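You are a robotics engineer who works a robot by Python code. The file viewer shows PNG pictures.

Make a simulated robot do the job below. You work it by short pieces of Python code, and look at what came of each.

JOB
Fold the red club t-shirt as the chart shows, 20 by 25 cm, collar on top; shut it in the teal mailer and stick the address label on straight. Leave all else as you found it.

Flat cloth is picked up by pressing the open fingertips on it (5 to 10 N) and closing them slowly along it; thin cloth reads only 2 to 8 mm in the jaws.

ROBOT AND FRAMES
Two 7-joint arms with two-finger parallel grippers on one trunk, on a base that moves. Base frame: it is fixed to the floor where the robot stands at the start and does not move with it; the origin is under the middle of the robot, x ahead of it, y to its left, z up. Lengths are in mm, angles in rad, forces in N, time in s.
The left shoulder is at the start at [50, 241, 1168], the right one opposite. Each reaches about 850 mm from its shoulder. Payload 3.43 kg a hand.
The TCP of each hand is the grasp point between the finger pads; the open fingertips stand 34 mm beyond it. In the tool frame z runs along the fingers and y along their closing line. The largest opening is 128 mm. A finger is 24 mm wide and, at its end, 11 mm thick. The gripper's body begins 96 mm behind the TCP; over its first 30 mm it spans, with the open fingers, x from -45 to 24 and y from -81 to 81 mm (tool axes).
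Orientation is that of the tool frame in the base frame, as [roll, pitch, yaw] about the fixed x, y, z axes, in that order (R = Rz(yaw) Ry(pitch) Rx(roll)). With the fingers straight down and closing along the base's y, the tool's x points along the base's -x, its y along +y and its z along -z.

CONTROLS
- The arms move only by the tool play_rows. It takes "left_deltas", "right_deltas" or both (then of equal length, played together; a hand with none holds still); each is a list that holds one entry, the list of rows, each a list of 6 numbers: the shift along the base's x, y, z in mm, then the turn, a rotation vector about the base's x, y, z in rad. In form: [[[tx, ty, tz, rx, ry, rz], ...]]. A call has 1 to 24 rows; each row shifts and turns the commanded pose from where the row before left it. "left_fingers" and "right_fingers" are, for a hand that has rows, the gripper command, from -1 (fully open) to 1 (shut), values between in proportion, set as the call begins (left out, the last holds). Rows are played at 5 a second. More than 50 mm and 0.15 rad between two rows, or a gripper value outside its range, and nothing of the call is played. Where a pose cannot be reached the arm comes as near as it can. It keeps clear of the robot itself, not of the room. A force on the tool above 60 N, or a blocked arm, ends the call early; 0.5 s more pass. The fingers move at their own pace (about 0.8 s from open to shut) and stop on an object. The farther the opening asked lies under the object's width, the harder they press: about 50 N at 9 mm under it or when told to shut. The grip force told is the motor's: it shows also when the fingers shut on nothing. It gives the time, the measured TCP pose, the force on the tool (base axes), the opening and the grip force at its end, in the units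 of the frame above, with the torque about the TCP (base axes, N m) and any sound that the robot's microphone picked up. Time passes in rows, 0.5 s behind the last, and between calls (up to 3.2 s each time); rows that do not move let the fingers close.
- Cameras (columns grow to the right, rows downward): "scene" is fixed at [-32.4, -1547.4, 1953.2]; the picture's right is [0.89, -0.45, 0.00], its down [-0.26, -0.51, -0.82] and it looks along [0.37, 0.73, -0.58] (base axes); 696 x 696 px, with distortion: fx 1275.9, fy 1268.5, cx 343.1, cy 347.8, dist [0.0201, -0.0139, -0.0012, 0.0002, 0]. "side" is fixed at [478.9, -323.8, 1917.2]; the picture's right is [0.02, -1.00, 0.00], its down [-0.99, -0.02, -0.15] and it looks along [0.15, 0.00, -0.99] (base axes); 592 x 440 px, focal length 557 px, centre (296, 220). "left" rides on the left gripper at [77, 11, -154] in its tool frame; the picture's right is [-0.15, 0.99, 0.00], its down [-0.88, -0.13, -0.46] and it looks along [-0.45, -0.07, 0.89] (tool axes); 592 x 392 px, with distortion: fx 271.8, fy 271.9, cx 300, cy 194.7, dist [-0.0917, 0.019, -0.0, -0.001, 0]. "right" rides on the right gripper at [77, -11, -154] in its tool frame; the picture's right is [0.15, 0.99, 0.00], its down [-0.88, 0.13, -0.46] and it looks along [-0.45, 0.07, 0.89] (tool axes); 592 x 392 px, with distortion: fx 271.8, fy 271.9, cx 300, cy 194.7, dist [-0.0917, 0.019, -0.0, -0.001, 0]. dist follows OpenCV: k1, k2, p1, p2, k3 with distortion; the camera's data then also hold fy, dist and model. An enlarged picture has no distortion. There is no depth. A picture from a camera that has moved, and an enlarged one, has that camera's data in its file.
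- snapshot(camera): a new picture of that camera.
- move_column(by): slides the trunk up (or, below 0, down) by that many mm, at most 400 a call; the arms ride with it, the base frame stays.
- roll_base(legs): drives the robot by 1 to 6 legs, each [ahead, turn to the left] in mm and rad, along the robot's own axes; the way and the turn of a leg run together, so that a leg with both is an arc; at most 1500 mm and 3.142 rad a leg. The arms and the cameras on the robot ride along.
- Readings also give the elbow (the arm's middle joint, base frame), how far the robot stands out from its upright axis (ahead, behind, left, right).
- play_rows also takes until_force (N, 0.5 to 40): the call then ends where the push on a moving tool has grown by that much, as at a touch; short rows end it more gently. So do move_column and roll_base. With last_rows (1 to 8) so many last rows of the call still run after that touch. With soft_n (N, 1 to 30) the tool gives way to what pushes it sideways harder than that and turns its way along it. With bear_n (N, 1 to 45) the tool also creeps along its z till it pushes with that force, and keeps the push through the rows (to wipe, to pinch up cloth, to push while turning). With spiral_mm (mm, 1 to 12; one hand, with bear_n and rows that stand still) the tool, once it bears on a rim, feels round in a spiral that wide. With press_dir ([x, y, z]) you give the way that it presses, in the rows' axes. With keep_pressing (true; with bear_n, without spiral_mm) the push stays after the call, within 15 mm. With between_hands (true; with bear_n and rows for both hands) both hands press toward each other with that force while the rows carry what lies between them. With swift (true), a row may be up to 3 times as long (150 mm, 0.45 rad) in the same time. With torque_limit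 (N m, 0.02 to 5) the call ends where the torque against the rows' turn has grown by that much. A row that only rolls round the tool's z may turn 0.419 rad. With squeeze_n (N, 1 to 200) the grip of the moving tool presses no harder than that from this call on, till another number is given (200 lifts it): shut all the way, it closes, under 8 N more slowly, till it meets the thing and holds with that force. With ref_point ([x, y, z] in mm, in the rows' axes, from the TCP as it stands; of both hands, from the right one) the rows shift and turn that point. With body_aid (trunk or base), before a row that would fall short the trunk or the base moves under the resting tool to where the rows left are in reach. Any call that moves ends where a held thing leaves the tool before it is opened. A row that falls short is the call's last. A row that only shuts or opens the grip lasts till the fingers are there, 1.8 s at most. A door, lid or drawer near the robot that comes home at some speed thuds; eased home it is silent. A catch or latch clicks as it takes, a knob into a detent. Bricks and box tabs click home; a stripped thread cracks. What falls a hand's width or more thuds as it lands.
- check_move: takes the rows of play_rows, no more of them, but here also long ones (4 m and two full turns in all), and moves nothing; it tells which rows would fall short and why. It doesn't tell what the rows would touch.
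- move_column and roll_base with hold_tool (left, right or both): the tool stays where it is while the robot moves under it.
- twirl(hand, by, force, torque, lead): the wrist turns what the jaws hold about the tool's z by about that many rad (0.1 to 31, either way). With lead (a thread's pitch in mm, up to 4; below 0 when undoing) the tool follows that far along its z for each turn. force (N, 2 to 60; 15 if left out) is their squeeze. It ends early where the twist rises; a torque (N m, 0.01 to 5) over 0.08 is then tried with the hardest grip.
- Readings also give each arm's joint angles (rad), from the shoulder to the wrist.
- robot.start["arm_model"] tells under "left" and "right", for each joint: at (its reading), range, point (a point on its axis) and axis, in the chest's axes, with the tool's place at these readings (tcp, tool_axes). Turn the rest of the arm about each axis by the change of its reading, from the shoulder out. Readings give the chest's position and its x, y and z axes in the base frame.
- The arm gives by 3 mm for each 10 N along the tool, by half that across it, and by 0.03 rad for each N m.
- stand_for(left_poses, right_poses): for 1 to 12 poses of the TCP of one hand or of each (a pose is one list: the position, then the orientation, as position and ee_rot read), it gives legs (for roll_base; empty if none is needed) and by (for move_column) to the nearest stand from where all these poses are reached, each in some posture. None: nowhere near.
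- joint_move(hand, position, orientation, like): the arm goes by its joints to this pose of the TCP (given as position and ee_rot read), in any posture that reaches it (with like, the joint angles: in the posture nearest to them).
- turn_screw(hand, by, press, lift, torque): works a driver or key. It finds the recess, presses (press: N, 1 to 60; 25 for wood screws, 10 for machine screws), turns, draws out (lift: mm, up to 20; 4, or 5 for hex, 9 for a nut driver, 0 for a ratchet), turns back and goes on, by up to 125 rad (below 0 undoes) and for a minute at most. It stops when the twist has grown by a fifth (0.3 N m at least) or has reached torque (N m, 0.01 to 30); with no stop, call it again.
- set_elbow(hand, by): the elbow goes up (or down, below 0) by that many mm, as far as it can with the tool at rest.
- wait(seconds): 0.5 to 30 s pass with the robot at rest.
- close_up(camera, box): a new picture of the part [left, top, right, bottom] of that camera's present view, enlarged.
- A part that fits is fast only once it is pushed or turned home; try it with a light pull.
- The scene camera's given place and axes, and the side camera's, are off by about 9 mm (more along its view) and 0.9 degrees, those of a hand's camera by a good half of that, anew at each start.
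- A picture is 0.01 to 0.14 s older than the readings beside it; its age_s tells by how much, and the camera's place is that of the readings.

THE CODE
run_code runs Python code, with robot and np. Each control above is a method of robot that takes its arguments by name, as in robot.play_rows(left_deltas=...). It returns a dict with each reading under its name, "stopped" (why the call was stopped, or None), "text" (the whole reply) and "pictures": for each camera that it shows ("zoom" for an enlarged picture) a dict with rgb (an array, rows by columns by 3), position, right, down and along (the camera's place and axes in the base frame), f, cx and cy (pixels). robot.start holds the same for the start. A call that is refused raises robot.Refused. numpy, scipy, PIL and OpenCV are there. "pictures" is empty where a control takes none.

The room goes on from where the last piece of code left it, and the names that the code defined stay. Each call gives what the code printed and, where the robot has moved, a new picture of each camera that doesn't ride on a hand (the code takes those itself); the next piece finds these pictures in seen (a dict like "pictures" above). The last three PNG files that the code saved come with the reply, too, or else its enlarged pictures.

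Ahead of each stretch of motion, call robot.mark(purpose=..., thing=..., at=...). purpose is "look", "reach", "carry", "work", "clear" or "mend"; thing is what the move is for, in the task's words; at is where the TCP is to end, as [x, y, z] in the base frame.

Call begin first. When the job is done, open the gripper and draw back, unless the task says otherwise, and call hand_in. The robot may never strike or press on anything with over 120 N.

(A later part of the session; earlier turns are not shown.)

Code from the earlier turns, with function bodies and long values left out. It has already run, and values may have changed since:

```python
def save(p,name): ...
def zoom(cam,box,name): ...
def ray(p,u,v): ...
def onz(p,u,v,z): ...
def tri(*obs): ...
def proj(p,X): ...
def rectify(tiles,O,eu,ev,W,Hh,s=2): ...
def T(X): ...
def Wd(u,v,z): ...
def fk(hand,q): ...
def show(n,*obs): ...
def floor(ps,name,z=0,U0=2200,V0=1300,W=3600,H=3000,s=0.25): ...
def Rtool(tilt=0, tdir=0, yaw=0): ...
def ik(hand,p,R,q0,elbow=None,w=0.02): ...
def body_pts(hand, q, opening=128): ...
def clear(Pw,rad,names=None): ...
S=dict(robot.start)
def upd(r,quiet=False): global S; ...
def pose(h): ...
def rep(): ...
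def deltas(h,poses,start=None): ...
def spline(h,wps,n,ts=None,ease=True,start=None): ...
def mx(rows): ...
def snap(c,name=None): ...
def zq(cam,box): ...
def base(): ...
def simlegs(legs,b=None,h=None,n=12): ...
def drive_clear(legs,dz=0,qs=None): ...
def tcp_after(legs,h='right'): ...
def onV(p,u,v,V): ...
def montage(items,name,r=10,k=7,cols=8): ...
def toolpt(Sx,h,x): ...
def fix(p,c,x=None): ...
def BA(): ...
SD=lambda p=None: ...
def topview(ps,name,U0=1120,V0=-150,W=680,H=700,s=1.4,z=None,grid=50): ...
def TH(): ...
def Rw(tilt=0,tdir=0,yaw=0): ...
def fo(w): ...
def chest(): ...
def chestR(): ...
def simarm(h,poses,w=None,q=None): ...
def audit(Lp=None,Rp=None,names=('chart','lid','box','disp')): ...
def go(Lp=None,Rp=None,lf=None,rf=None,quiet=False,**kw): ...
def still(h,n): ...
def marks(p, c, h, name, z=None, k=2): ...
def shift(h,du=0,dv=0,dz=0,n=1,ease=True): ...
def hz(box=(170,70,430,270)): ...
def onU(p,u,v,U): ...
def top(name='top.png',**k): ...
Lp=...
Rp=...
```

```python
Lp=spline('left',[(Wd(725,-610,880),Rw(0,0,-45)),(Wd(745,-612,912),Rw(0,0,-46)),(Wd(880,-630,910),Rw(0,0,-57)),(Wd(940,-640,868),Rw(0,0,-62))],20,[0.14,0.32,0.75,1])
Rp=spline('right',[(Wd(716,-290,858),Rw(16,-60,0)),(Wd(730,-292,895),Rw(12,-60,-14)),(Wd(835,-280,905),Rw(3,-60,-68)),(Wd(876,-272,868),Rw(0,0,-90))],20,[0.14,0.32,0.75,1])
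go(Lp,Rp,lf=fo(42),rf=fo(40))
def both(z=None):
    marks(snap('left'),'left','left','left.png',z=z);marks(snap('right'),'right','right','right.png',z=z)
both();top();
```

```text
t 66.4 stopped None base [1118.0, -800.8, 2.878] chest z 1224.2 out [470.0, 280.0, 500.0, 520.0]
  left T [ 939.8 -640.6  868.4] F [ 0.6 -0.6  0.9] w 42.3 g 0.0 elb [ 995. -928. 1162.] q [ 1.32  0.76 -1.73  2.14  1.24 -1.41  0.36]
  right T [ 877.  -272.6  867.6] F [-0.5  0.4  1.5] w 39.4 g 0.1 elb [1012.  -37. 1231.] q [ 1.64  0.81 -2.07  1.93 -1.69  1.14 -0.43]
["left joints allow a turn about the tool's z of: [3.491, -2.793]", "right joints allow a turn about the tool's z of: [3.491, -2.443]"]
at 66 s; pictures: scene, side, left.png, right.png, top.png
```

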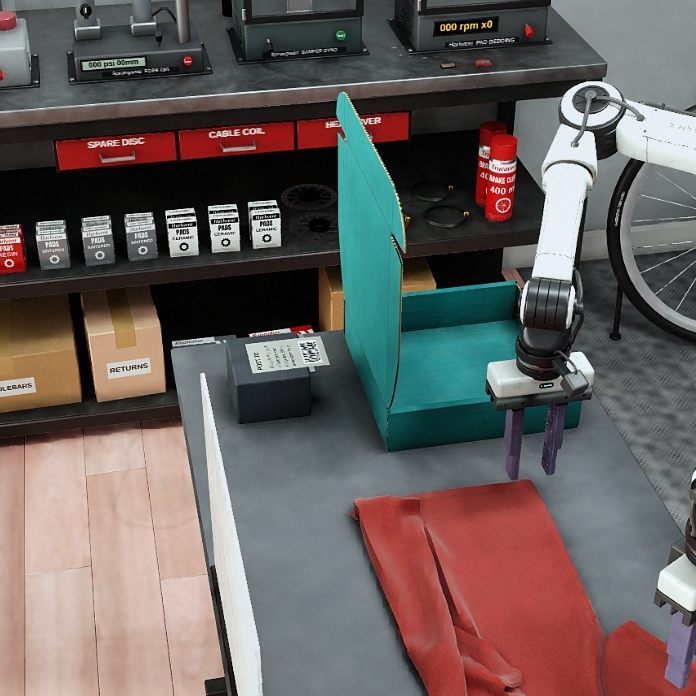

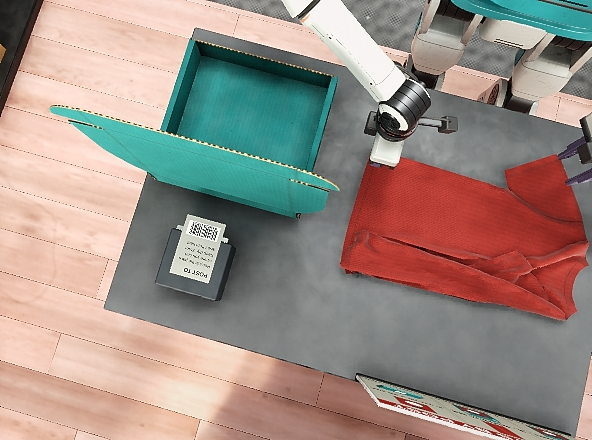

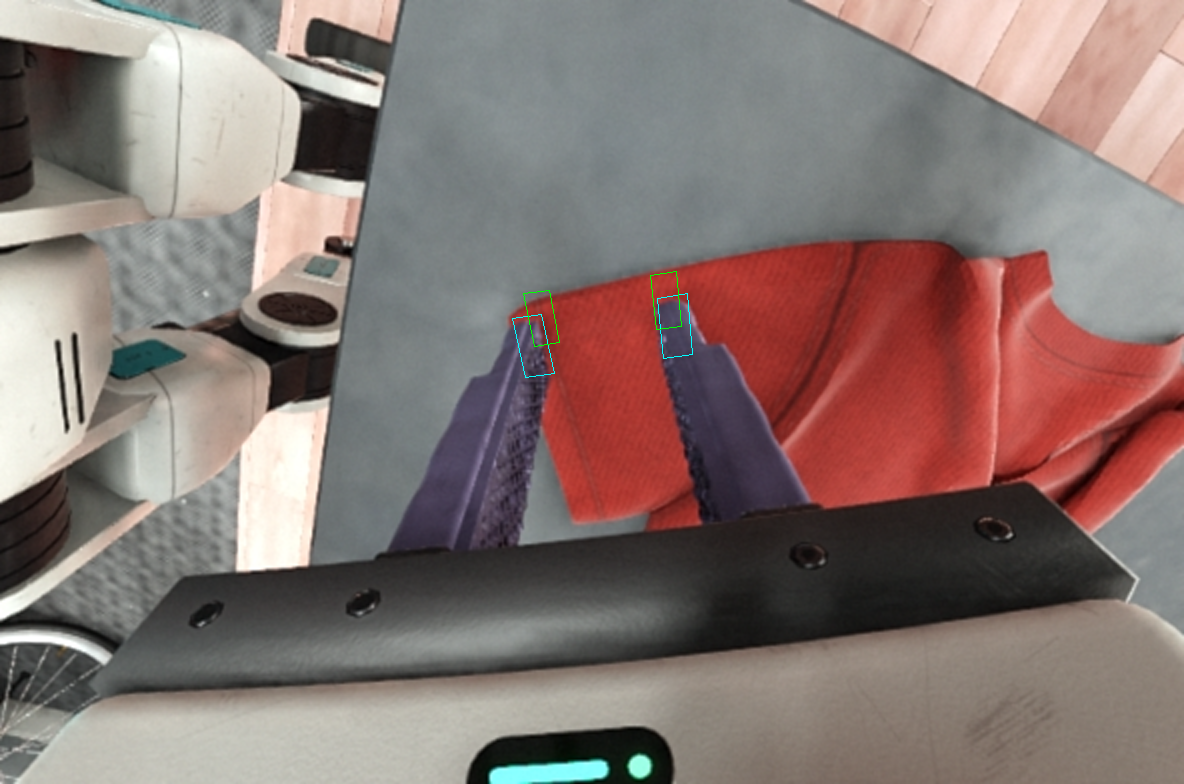

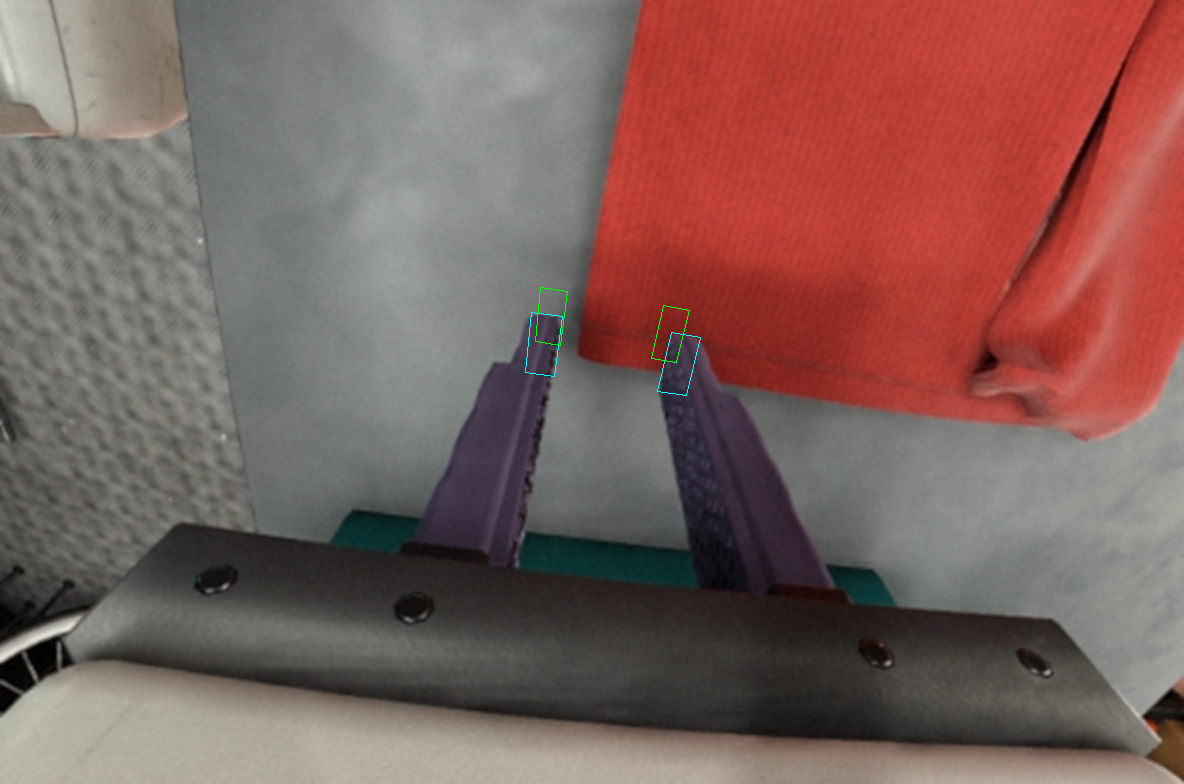

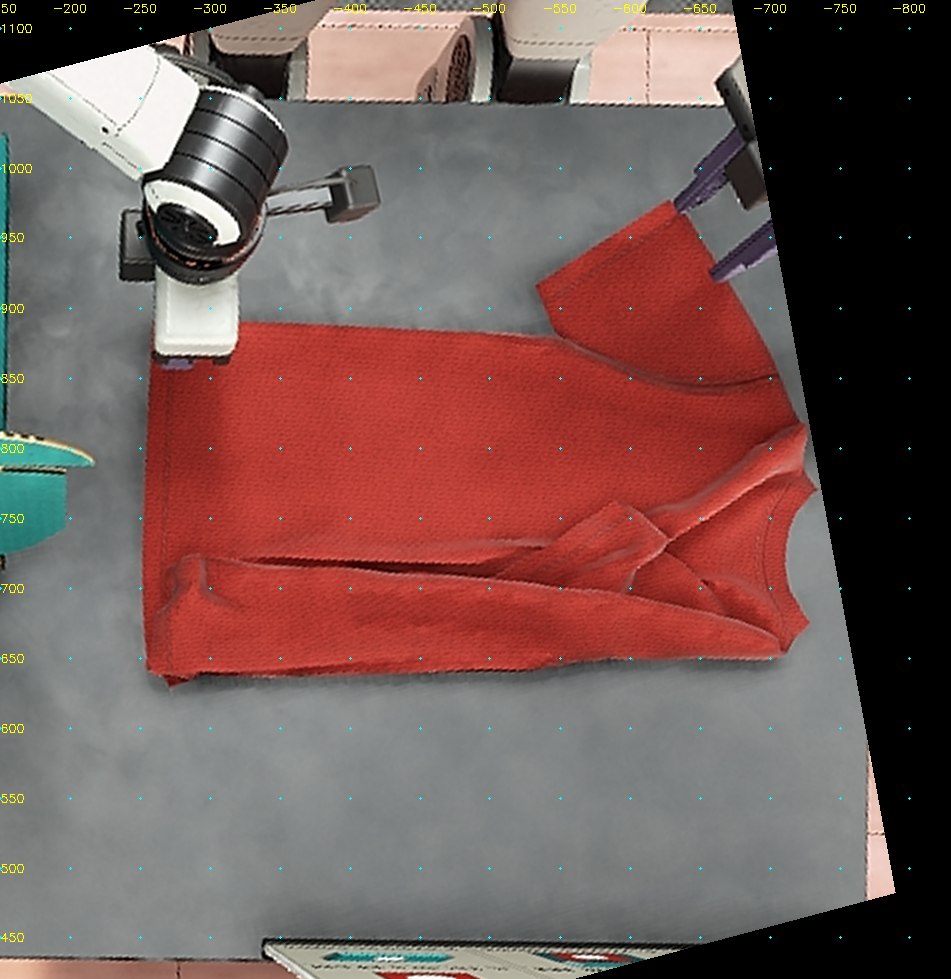

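```python
robot.mark(purpose='reach',thing='red club t-shirt: pinch near sleeve and hem corner',at=Wd(872,-275,835).round().tolist())
go(shift('left',-2,3,-26,4),shift('right',-5,-2,-26,4),quiet=True)
go(still('left',4),still('right',4),bear_n=7,keep_pressing=True)
go(still('left',7),still('right',7),lf=1,rf=1,bear_n=7,squeeze_n=25)
hz();top();
```

```text
t 69.0 stopped None base [1118.0, -800.8, 2.878] chest z 1224.0 out [480.0, 280.0, 500.0, 510.0]
  left T [ 937.5 -636.9  836.2] F [ 0.5 -0.6  9.4] w 42.3 g 1.0 elb [ 994. -921. 1145.] q [ 1.26  0.72 -1.76  2.08  1.17 -1.36  0.34]
  right T [ 871.3 -274.3  836.8] F [0.6 1.2 2.6] w 39.4 g 0.1 elb [1003.  -46. 1219.] q [ 1.59  0.76 -2.11  1.86 -1.72  1.07 -0.44]
["left joints allow a turn about the tool's z of: [3.491, -2.793]", "right joints allow a turn about the tool's z of: [3.491, -2.443]"]
t 72.6 stopped None base [1118.0, -800.8, 2.878] chest z 1223.9 out [480.0, 280.0, 500.0, 520.0]
  left T [ 937.3 -636.9  836.4] F [0.3 1.  5.9] w 3.4 g 26.6 elb [ 996. -923. 1145.] q [ 1.26  0.73 -1.76  2.08  1.16 -1.35  0.34]
  right T [ 870.8 -274.8  836. ] F [0.9 1.9 8.4] w 2.5 g 26.2 elb [1004.  -46. 1218.] q [ 1.59  0.76 -2.1   1.86 -1.72  1.06 -0.44]
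["left joints allow a turn about the tool's z of: [3.491, -2.793]", "right joints allow a turn about the tool's z of: [3.491, -2.443]"]
at 73 s; pictures: scene, side, hands.png, top.png
```

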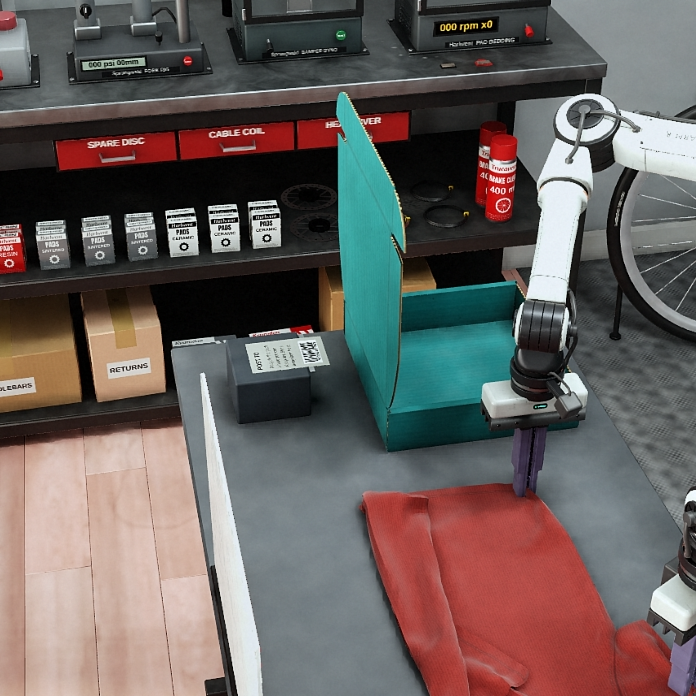

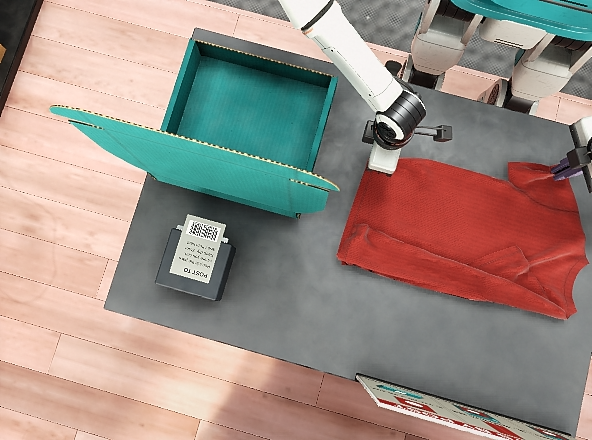

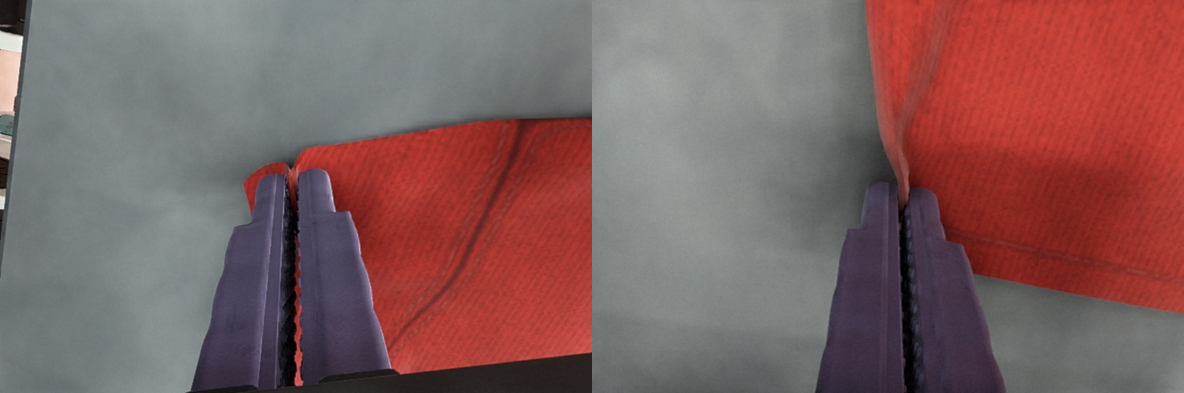

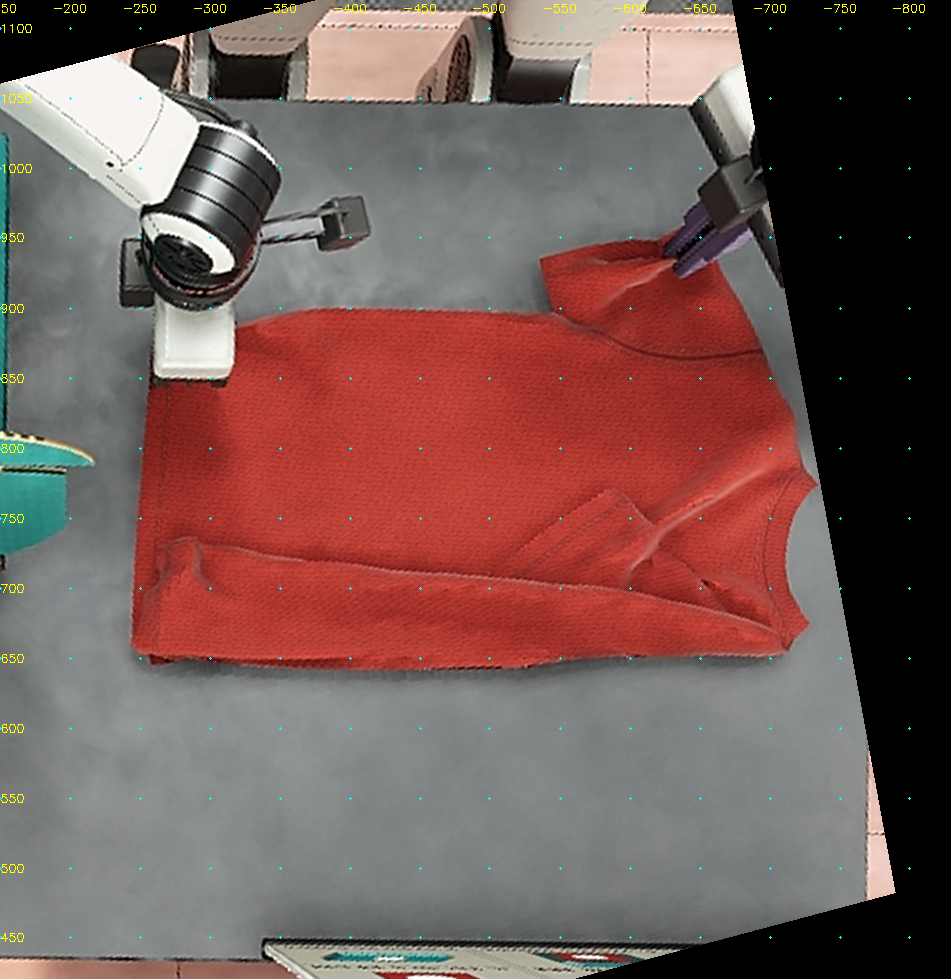

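```python
def tip(u,v,z,R): return (Wd(u,v,z)-34*R[:,2],R)
def tipof(h): 
    p,R=pose(h);return T(p+34*R[:,2])
Lw=[tip(915,-640,950,Rw(5,0,-72)),tip(830,-640,1130,Rw(28,0,-85)),tip(720,-640,1290,Rw(52,0,-90)),tip(600,-640,1345,Rw(62,0,-90))]
Rw_=[tip(880,-268,885,Rw(3,0,-90)),tip(828,-264,1046,Rw(22,0,-90)),tip(720,-264,1206,Rw(48,0,-90)),tip(600,-264,1261,Rw(58,0,-90))]
ts=[0.22,0.5,0.78,1]
Lp=spline('left',Lw,24,ts);Rp=spline('right',Rw_,24,ts)
audit(Lp,Rp);print([round(np.linalg.norm(a[0]+34*a[1][:,2]-b_[0]-34*b_[1][:,2])) for a,b_ in zip(Lp,Rp)])
print([round(min(clear(P,r,['lid']).values())) for q,e,er,P,r in simarm('right',Rp)])
```

```text
left err 0.0 {'chart': 260, 'lid': 404, 'disp': 606, 'box': 418} qend [ 2.01  0.54 -1.39  1.5   1.04 -1.37 -0.61] step (np.float64(36.8), np.float64(0.088))
right err 0.0 {'chart': 209, 'lid': 36, 'disp': 242, 'box': 98} qend [ 2.15  0.75 -1.79  1.64 -1.97  1.1  -0.55] step (np.float64(36.1), np.float64(0.087))
arm-arm 203
every row is in reach
[368, 369, 371, 373, 375, 378, 381, 383, 384, 385, 385, 385, 386, 386, 386, 386, 385, 385, 385, 385, 385, 385, 385, 385]
[74, 76, 79, 81, 83, 83, 86, 89, 90, 89, 87, 84, 83, 72, 57, 44, 37, 36, 36, 41, 50, 62, 58, 52]
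at 73 s; pictures: scene, side
```

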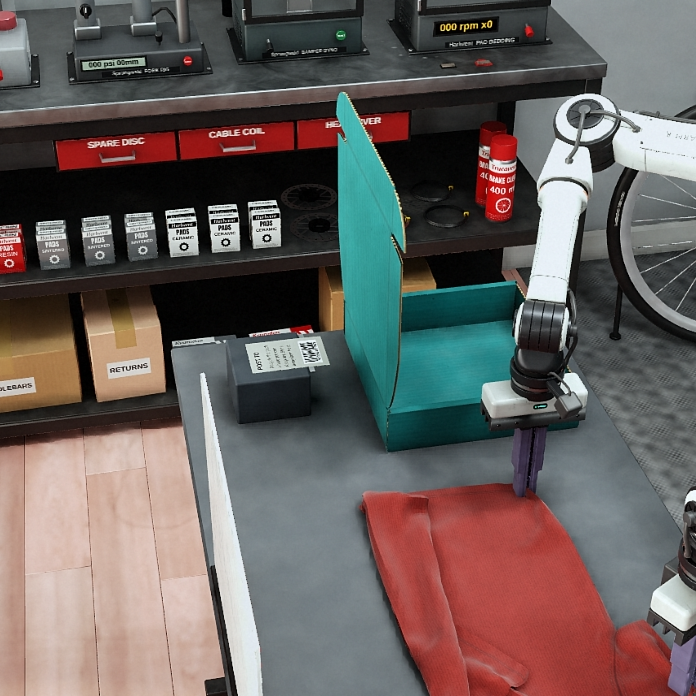

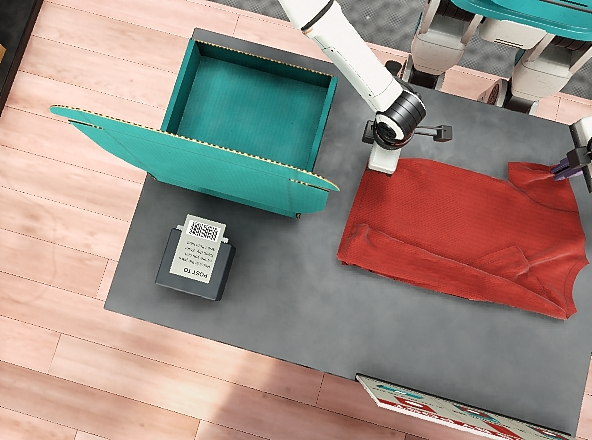

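```python
robot.mark(purpose='mend',thing='red club t-shirt: hang it so the pleat falls out',at=Rp[-1][0].round().tolist())
go(Lp,Rp)
hz((0,0,592,392));
```

```text
t 78.0 stopped None base [1118.0, -800.8, 2.878] chest z 1224.2 out [690.0, 280.0, 450.0, 500.0]
  left T [ 630.7 -640.  1358.1] F [ 1.   0.3 -0.8] w 3.4 g 26.0 elb [ 979. -875. 1343.] q [ 2.    0.55 -1.39  1.51  1.03 -1.39 -0.6 ]
  right T [ 629.2 -264.1 1276.7] F [ 3.1 -1.7 -0.8] w 2.5 g 25.5 elb [1033.  -53. 1350.] q [ 2.14  0.74 -1.78  1.64 -1.97  1.1  -0.55]
["left joints allow a turn about the tool's z of: [2.443, -4.538]", "right joints allow a turn about the tool's z of: [3.665, -2.443]"]
at 78 s; pictures: scene, side, hands.png
```

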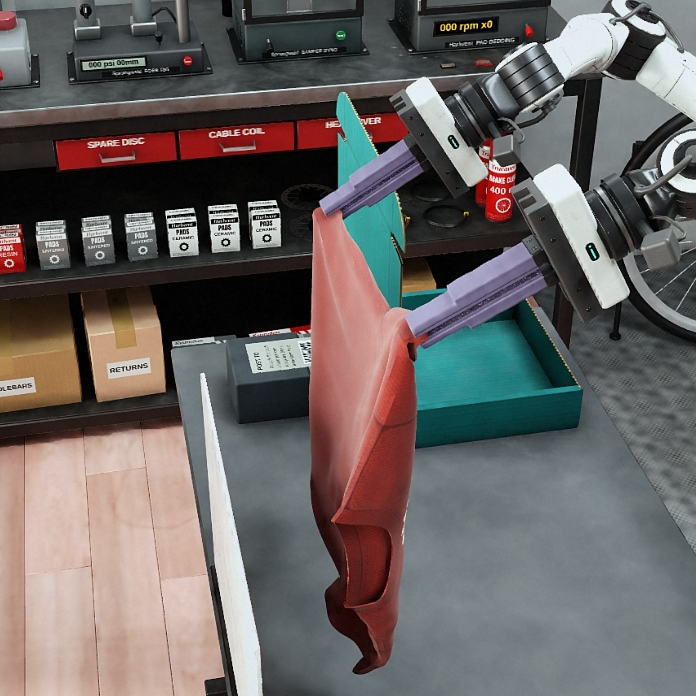

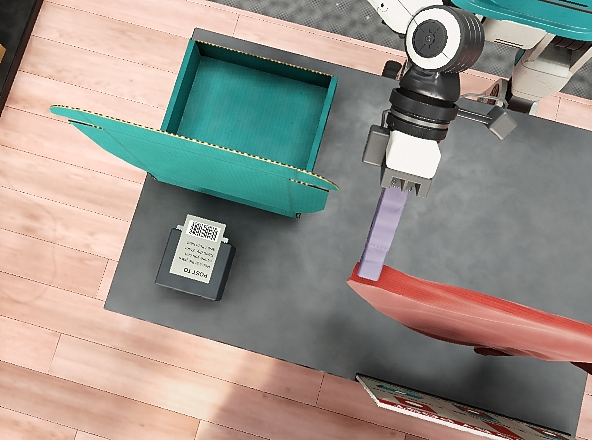

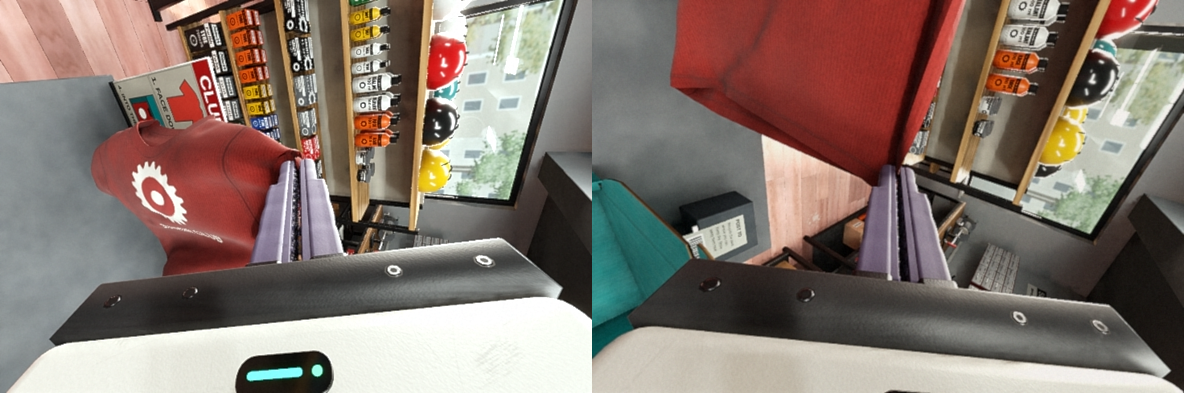

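```python
a=zoom('scene',[250,460,486,696],'z1.png');b=zoom('right',[30,0,400,245],'z2.png');c=zoom('left',[40,40,380,290],'z3.png')
print(T(onV(fix(a,'scene'),320,625,-625)))
```

```text
z1.png (696, 696, 3) {'position': array([  -32.4, -1547.4,  1953.2]), 'right': array([ 0.89, -0.45,  0.  ]), 'down': array([-0.26, -0.51, -0.82]), 'along': array([ 0.37,  0.73, -0.58]), 'f': 3743.4, 'cx': 274.9, 'cy': -331.3, 'age_s': 0.037}
z2.png (393, 592, 3) {'position': array([ 654.9, -523.7, 1349.2]), 'right': array([-0.55, -0.  ,  0.84]), 'down': array([0.53, 0.77, 0.35]), 'along': array([-0.64,  0.64, -0.42]), 'f': 392.8, 'cx': 436.1, 'cy': 313.4, 'age_s': 0.036}
z3.png (393, 592, 3) {'position': array([ 556.4, -885.4, 1441.4]), 'right': array([-0.42,  0.27,  0.87]), 'down': array([0.67, 0.73, 0.1 ]), 'along': array([-0.61,  0.63, -0.48]), 'f': 389.1, 'cx': 441.1, 'cy': 243.9, 'age_s': 0.048}
[ 559.68 -625.    905.25]
at 81 s; pictures: z1.png, z2.png, z3.png
```

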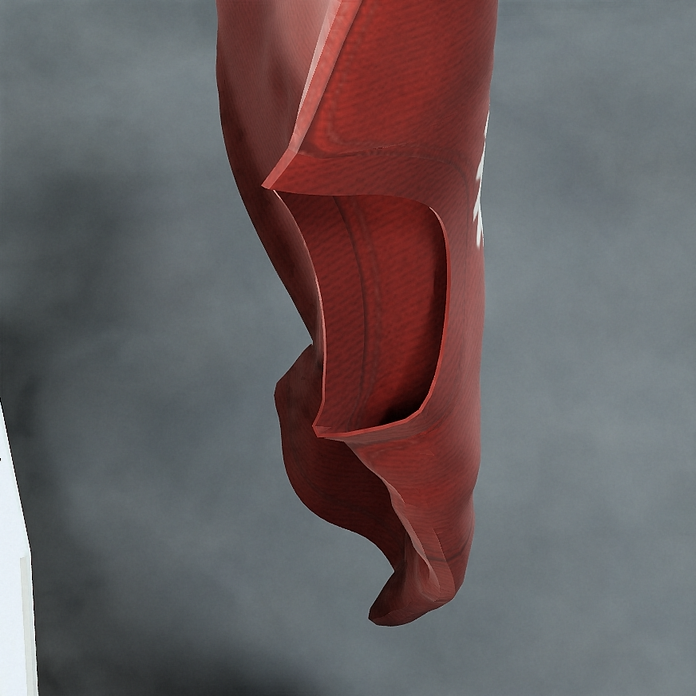

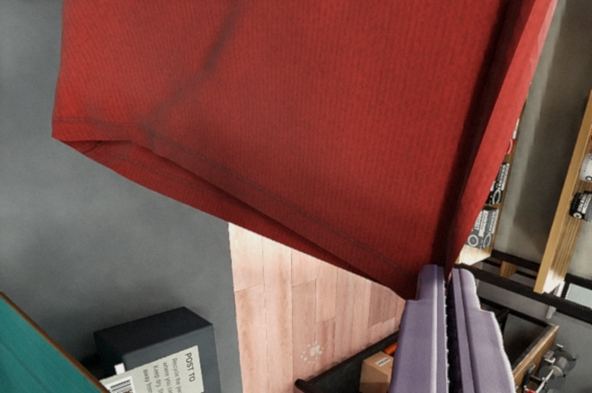

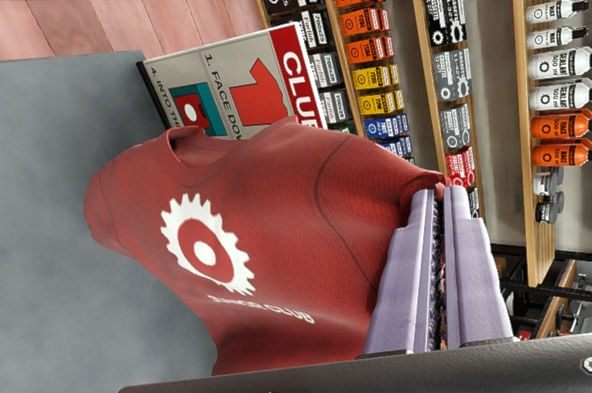

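```python
a=zoom('side',[430,290,592,410],'z1.png');b=zoom('right',[0,0,200,132],'z2.png');c=zoom('scene',[300,560,416,676],'z3.png')
print(S['time'])
```

```text
z1.png (440, 592, 3) {'position': array([ 478.9, -323.8, 1917.2]), 'right': array([ 0.02, -1.  ,  0.  ]), 'down': array([-0.99, -0.02, -0.15]), 'along': array([ 0.15,  0.  , -0.99]), 'f': 2036.5, 'cx': -489.7, 'cy': -255.1, 'age_s': 0.047}
z2.png (393, 592, 3) {'position': array([ 654.9, -523.7, 1349.2]), 'right': array([-0.55, -0.  ,  0.84]), 'down': array([0.53, 0.77, 0.35]), 'along': array([-0.64,  0.64, -0.42]), 'f': 688.4, 'cx': 849.1, 'cy': 552.9, 'age_s': 0.036}
z3.png (696, 696, 3) {'position': array([  -32.4, -1547.4,  1953.2]), 'right': array([ 0.89, -0.45,  0.  ]), 'down': array([-0.26, -0.51, -0.82]), 'along': array([ 0.37,  0.73, -0.58]), 'f': 7615.1, 'cx': 259.1, 'cy': -1273.8, 'age_s': 0.037}
78.0
at 81 s; pictures: z1.png, z2.png, z3.png
```

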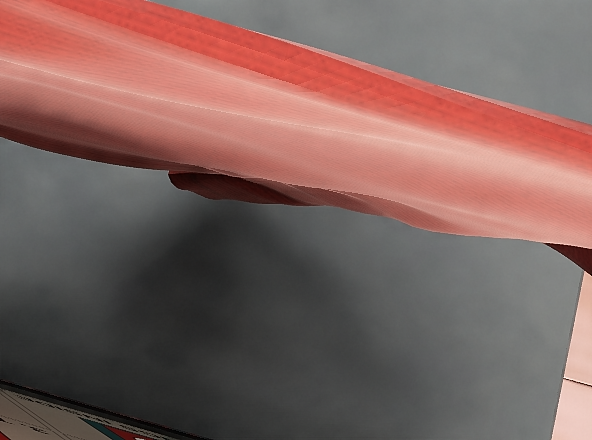

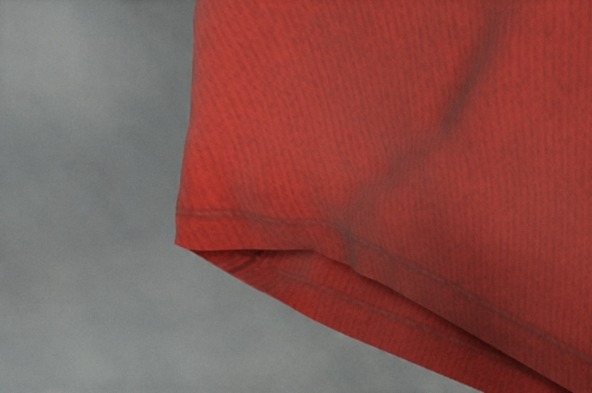

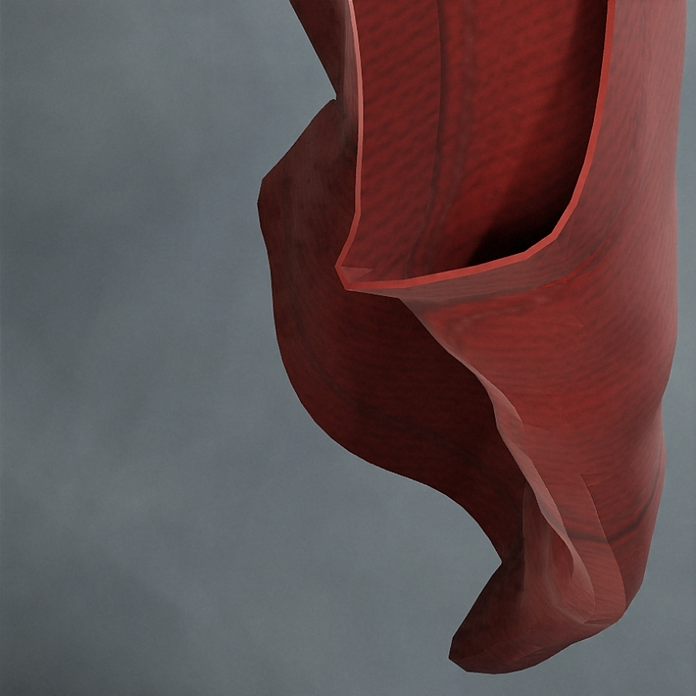

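```python
Lw=[tip(622,-640,1322,Rw(60,0,-90)),tip(720,-640,1235,Rw(48,0,-90)),tip(870,-640,1082,Rw(22,0,-90)),tip(1008,-640,940,Rw(0,0,-90))]
Rw_=[tip(622,-264,1238,Rw(56,0,-90)),tip(720,-264,1151,Rw(44,0,-90)),tip(870,-264,998,Rw(20,0,-90)),tip(1008,-264,856,Rw(0,0,-90))]
ts=[0.07,0.3,0.66,1]
Lp=spline('left',Lw,24,ts);Rp=spline('right',Rw_,24,ts)
audit(Lp,Rp)
robot.mark(purpose='work',thing='red club t-shirt: lay it flat, face down',at=Rp[-1][0].round().tolist())
go(Lp,Rp)
hz((0,0,592,392));top();
```

```text
left err 0.0 {'chart': 256, 'lid': 400, 'disp': 646, 'box': 475} qend [ 1.53  0.8  -1.59  2.46  1.51 -1.56  0.09] step (np.float64(29.8), np.float64(0.067))
right err 0.0 {'chart': 208, 'lid': 36, 'disp': 308, 'box': 93} qend [ 1.71  1.04 -2.17  2.44 -1.9   1.21 -0.13] step (np.float64(30.0), np.float64(0.062))
arm-arm 214
every row is in reach
t 86.3 stopped None base [1118.0, -800.8, 2.878] chest z 1224.7 out [340.0, 280.0, 510.0, 560.0]
  left T [1008.3 -640.6  973.3] F [1.3 1.  0.4] w 3.3 g 25.7 elb [ 999. -942. 1213.] q [ 1.52  0.81 -1.59  2.47  1.5  -1.56  0.09]
  right T [1008.5 -263.7  889.6] F [-0.6 -0.5  0.5] w 2.5 g 25.3 elb [1066.    8. 1238.] q [ 1.71  1.03 -2.17  2.43 -1.9   1.21 -0.13]
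["left joints allow a turn about the tool's z of: [2.967, -2.793]", "right joints allow a turn about the tool's z of: [3.142, -2.967]"]
at 87 s; pictures: scene, side, hands.png, top.png
```

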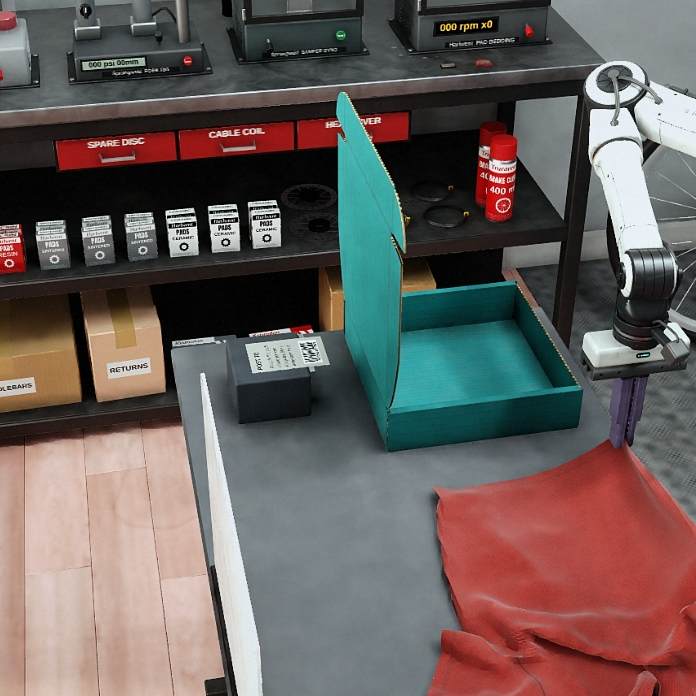

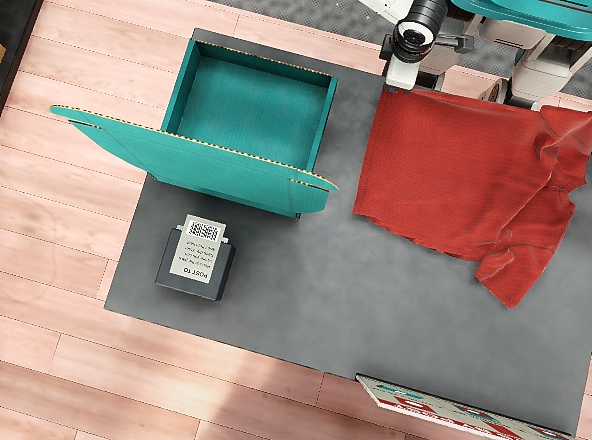

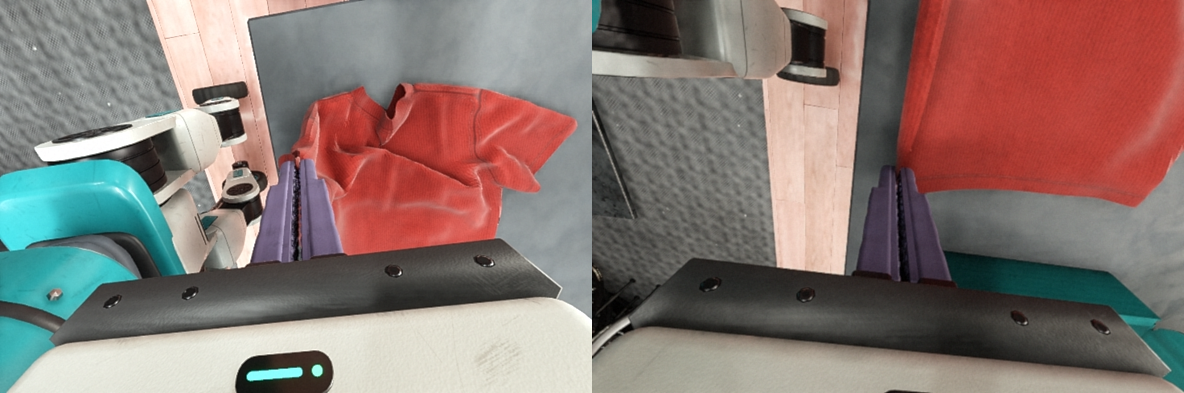

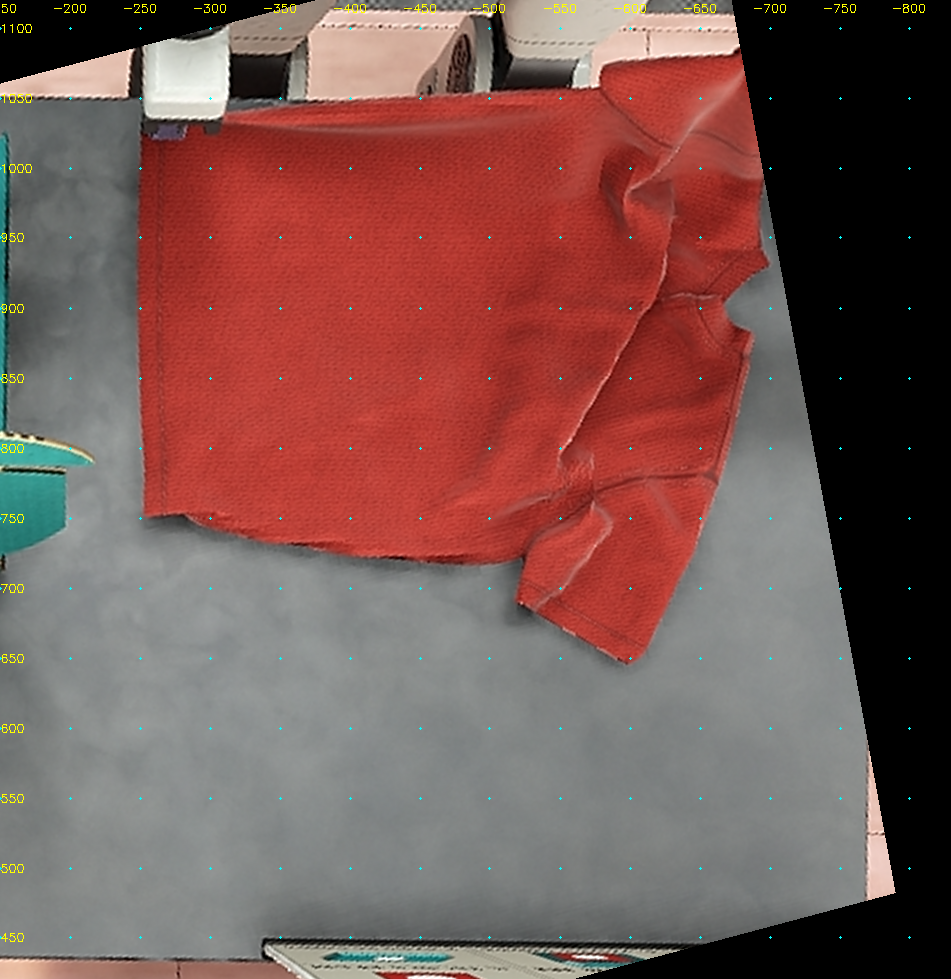

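```python
a=zoom('side',[440,90,592,320],'z1.png');b=zoom('left',[280,60,592,266],'z2.png');c=zoom('scene',[410,410,696,696],'z3.png')
```

```text
z1.png (440, 592, 3) {'position': array([ 478.9, -323.8, 1917.2]), 'right': array([ 0.02, -1.  ,  0.  ]), 'down': array([-0.99, -0.02, -0.15]), 'along': array([ 0.15,  0.  , -0.99]), 'f': 1066.1, 'cx': 25.7, 'cy': 248.7, 'age_s': 0.034}
z2.png (393, 592, 3) {'position': array([ 785.1, -944.3, 1127.9]), 'right': array([-0.92,  0.4 ,  0.  ]), 'down': array([0.35, 0.82, 0.46]), 'along': array([ 0.18,  0.42, -0.89]), 'f': 463.6, 'cx': 34.7, 'cy': 257.1, 'age_s': 0.035}
z3.png (696, 696, 3) {'position': array([  -32.4, -1547.4,  1953.2]), 'right': array([ 0.89, -0.45,  0.  ]), 'down': array([-0.26, -0.51, -0.82]), 'along': array([ 0.37,  0.73, -0.58]), 'f': 3088.3, 'cx': -159.4, 'cy': -151.5, 'age_s': 0.024}
at 87 s; pictures: z1.png, z2.png, z3.png
```

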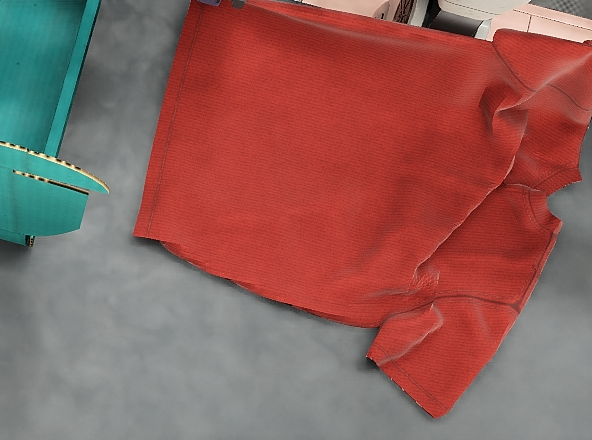

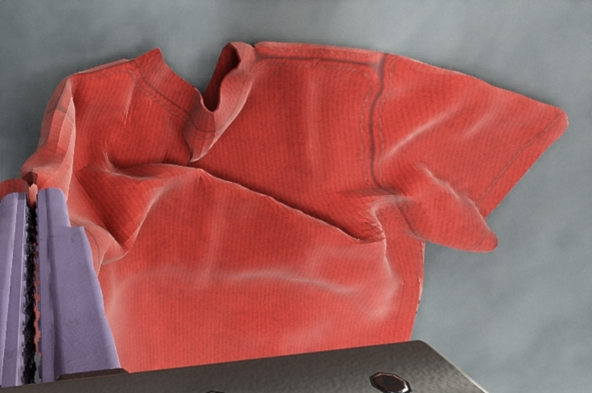

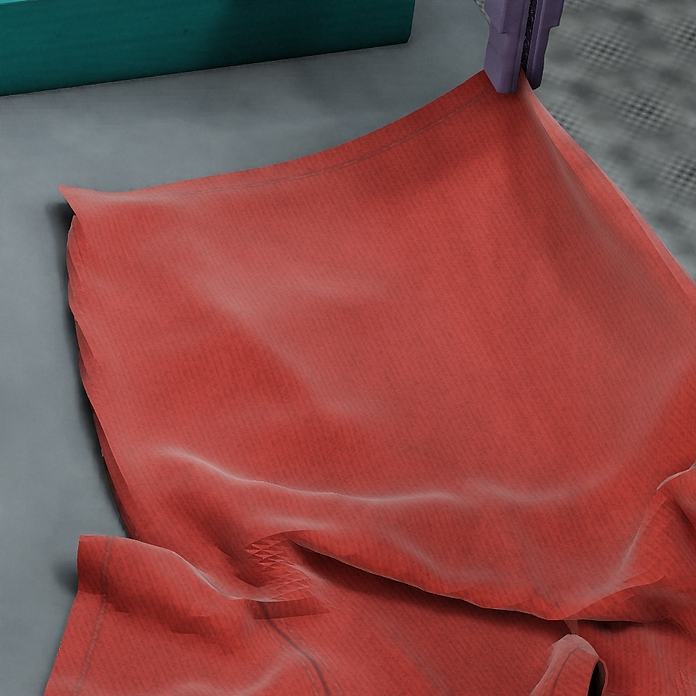

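```python
a=zoom('scene',[415,465,531,581],'z1.png');b=zoom('right',[440,110,592,240],'z2.png');c=zoom('side',[340,180,440,255],'z3.png')
```

```text
z1.png (696, 696, 3) {'position': array([  -32.4, -1547.4,  1953.2]), 'right': array([ 0.89, -0.45,  0.  ]), 'down': array([-0.26, -0.51, -0.82]), 'along': array([ 0.37,  0.73, -0.58]), 'f': 7615.1, 'cx': -427.0, 'cy': -703.9, 'age_s': 0.024}
z2.png (393, 592, 3) {'position': array([ 901.2, -586.5, 1044. ]), 'right': array([-0.99,  0.12, -0.  ]), 'down': array([0.1 , 0.88, 0.46]), 'along': array([ 0.05,  0.45, -0.89]), 'f': 740.9, 'cx': -327.5, 'cy': 256.0, 'age_s': 0.023}
z3.png (440, 592, 3) {'position': array([ 478.9, -323.8, 1917.2]), 'right': array([ 0.02, -1.  ,  0.  ]), 'down': array([-0.99, -0.02, -0.15]), 'along': array([ 0.15,  0.  , -0.99]), 'f': 3269.4, 'cx': -255.5, 'cy': 234.7, 'age_s': 0.034}
at 87 s; pictures: z1.png, z2.png, z3.png
```

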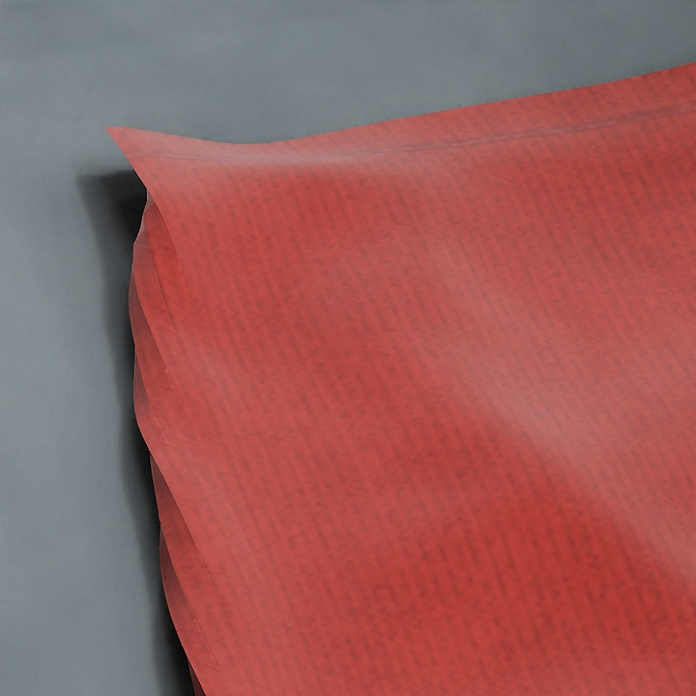

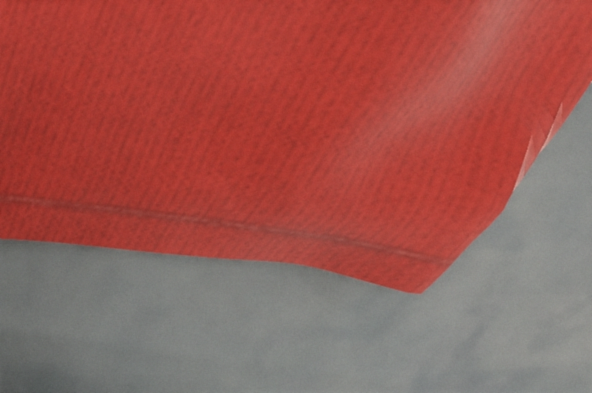

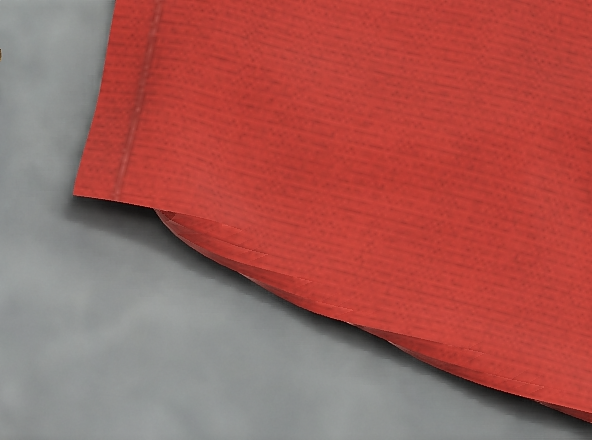

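```python
Lw=[tip(985,-640,925,Rw(4,180,-92)),tip(935,-640,905,Rw(14,180,-98)),tip(880,-638,862,Rw(28,180,-106)),tip(850,-636,820,Rw(38,180,-112))]
Rw_=[tip(1000,-264,842,Rw(3,180,-90)),tip(975,-264,840,Rw(10,180,-90)),tip(948,-264,830,Rw(20,180,-90)),tip(932,-264,815,Rw(26,180,-90))]
ts=[0.2,0.48,0.76,1]
Lp=spline('left',Lw,14,ts);Rp=spline('right',Rw_,14,ts)
audit(Lp,Rp)
robot.mark(purpose='work',thing='red club t-shirt: fold the near side in',at=Rp[-1][0].round().tolist())
go(Lp,Rp)
hz((0,0,592,392));top();
```

```text
left err 0.0 {'chart': 172, 'lid': 352, 'disp': 521, 'box': 411} qend [ 1.26  0.18 -1.65  0.69  1.8  -1.83 -1.43] step (np.float64(26.2), np.float64(0.092))
right err 0.0 {'chart': 309, 'lid': 51, 'disp': 223, 'box': 71} qend [ 1.53  0.69 -2.05  1.6  -1.26  1.36 -0.77] step (np.float64(11.6), np.float64(0.057))
arm-arm 217
every row is in reach
t 90.3 stopped None base [1118.1, -800.8, 2.878] chest z 1222.2 out [660.0, 280.0, 340.0, 490.0]
  left T [ 828.7 -635.9  847.1] F [ 1.3  1.2 -0.2] w 3.3 g 25.5 elb [ 936. -768. 1126.] q [ 1.26  0.19 -1.63  0.7   1.79 -1.84 -1.42]
  right T [ 916.7 -264.5  845.5] F [0.4 0.3 0.1] w 2.5 g 25.2 elb [ 986.  -68. 1208.] q [ 1.55  0.67 -2.08  1.6  -1.24  1.35 -0.77]
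["left joints allow a turn about the tool's z of: [1.571, -4.538]", "right joints allow a turn about the tool's z of: [3.84, -2.269]"]
at 90 s; pictures: scene, side, hands.png, top.png
```

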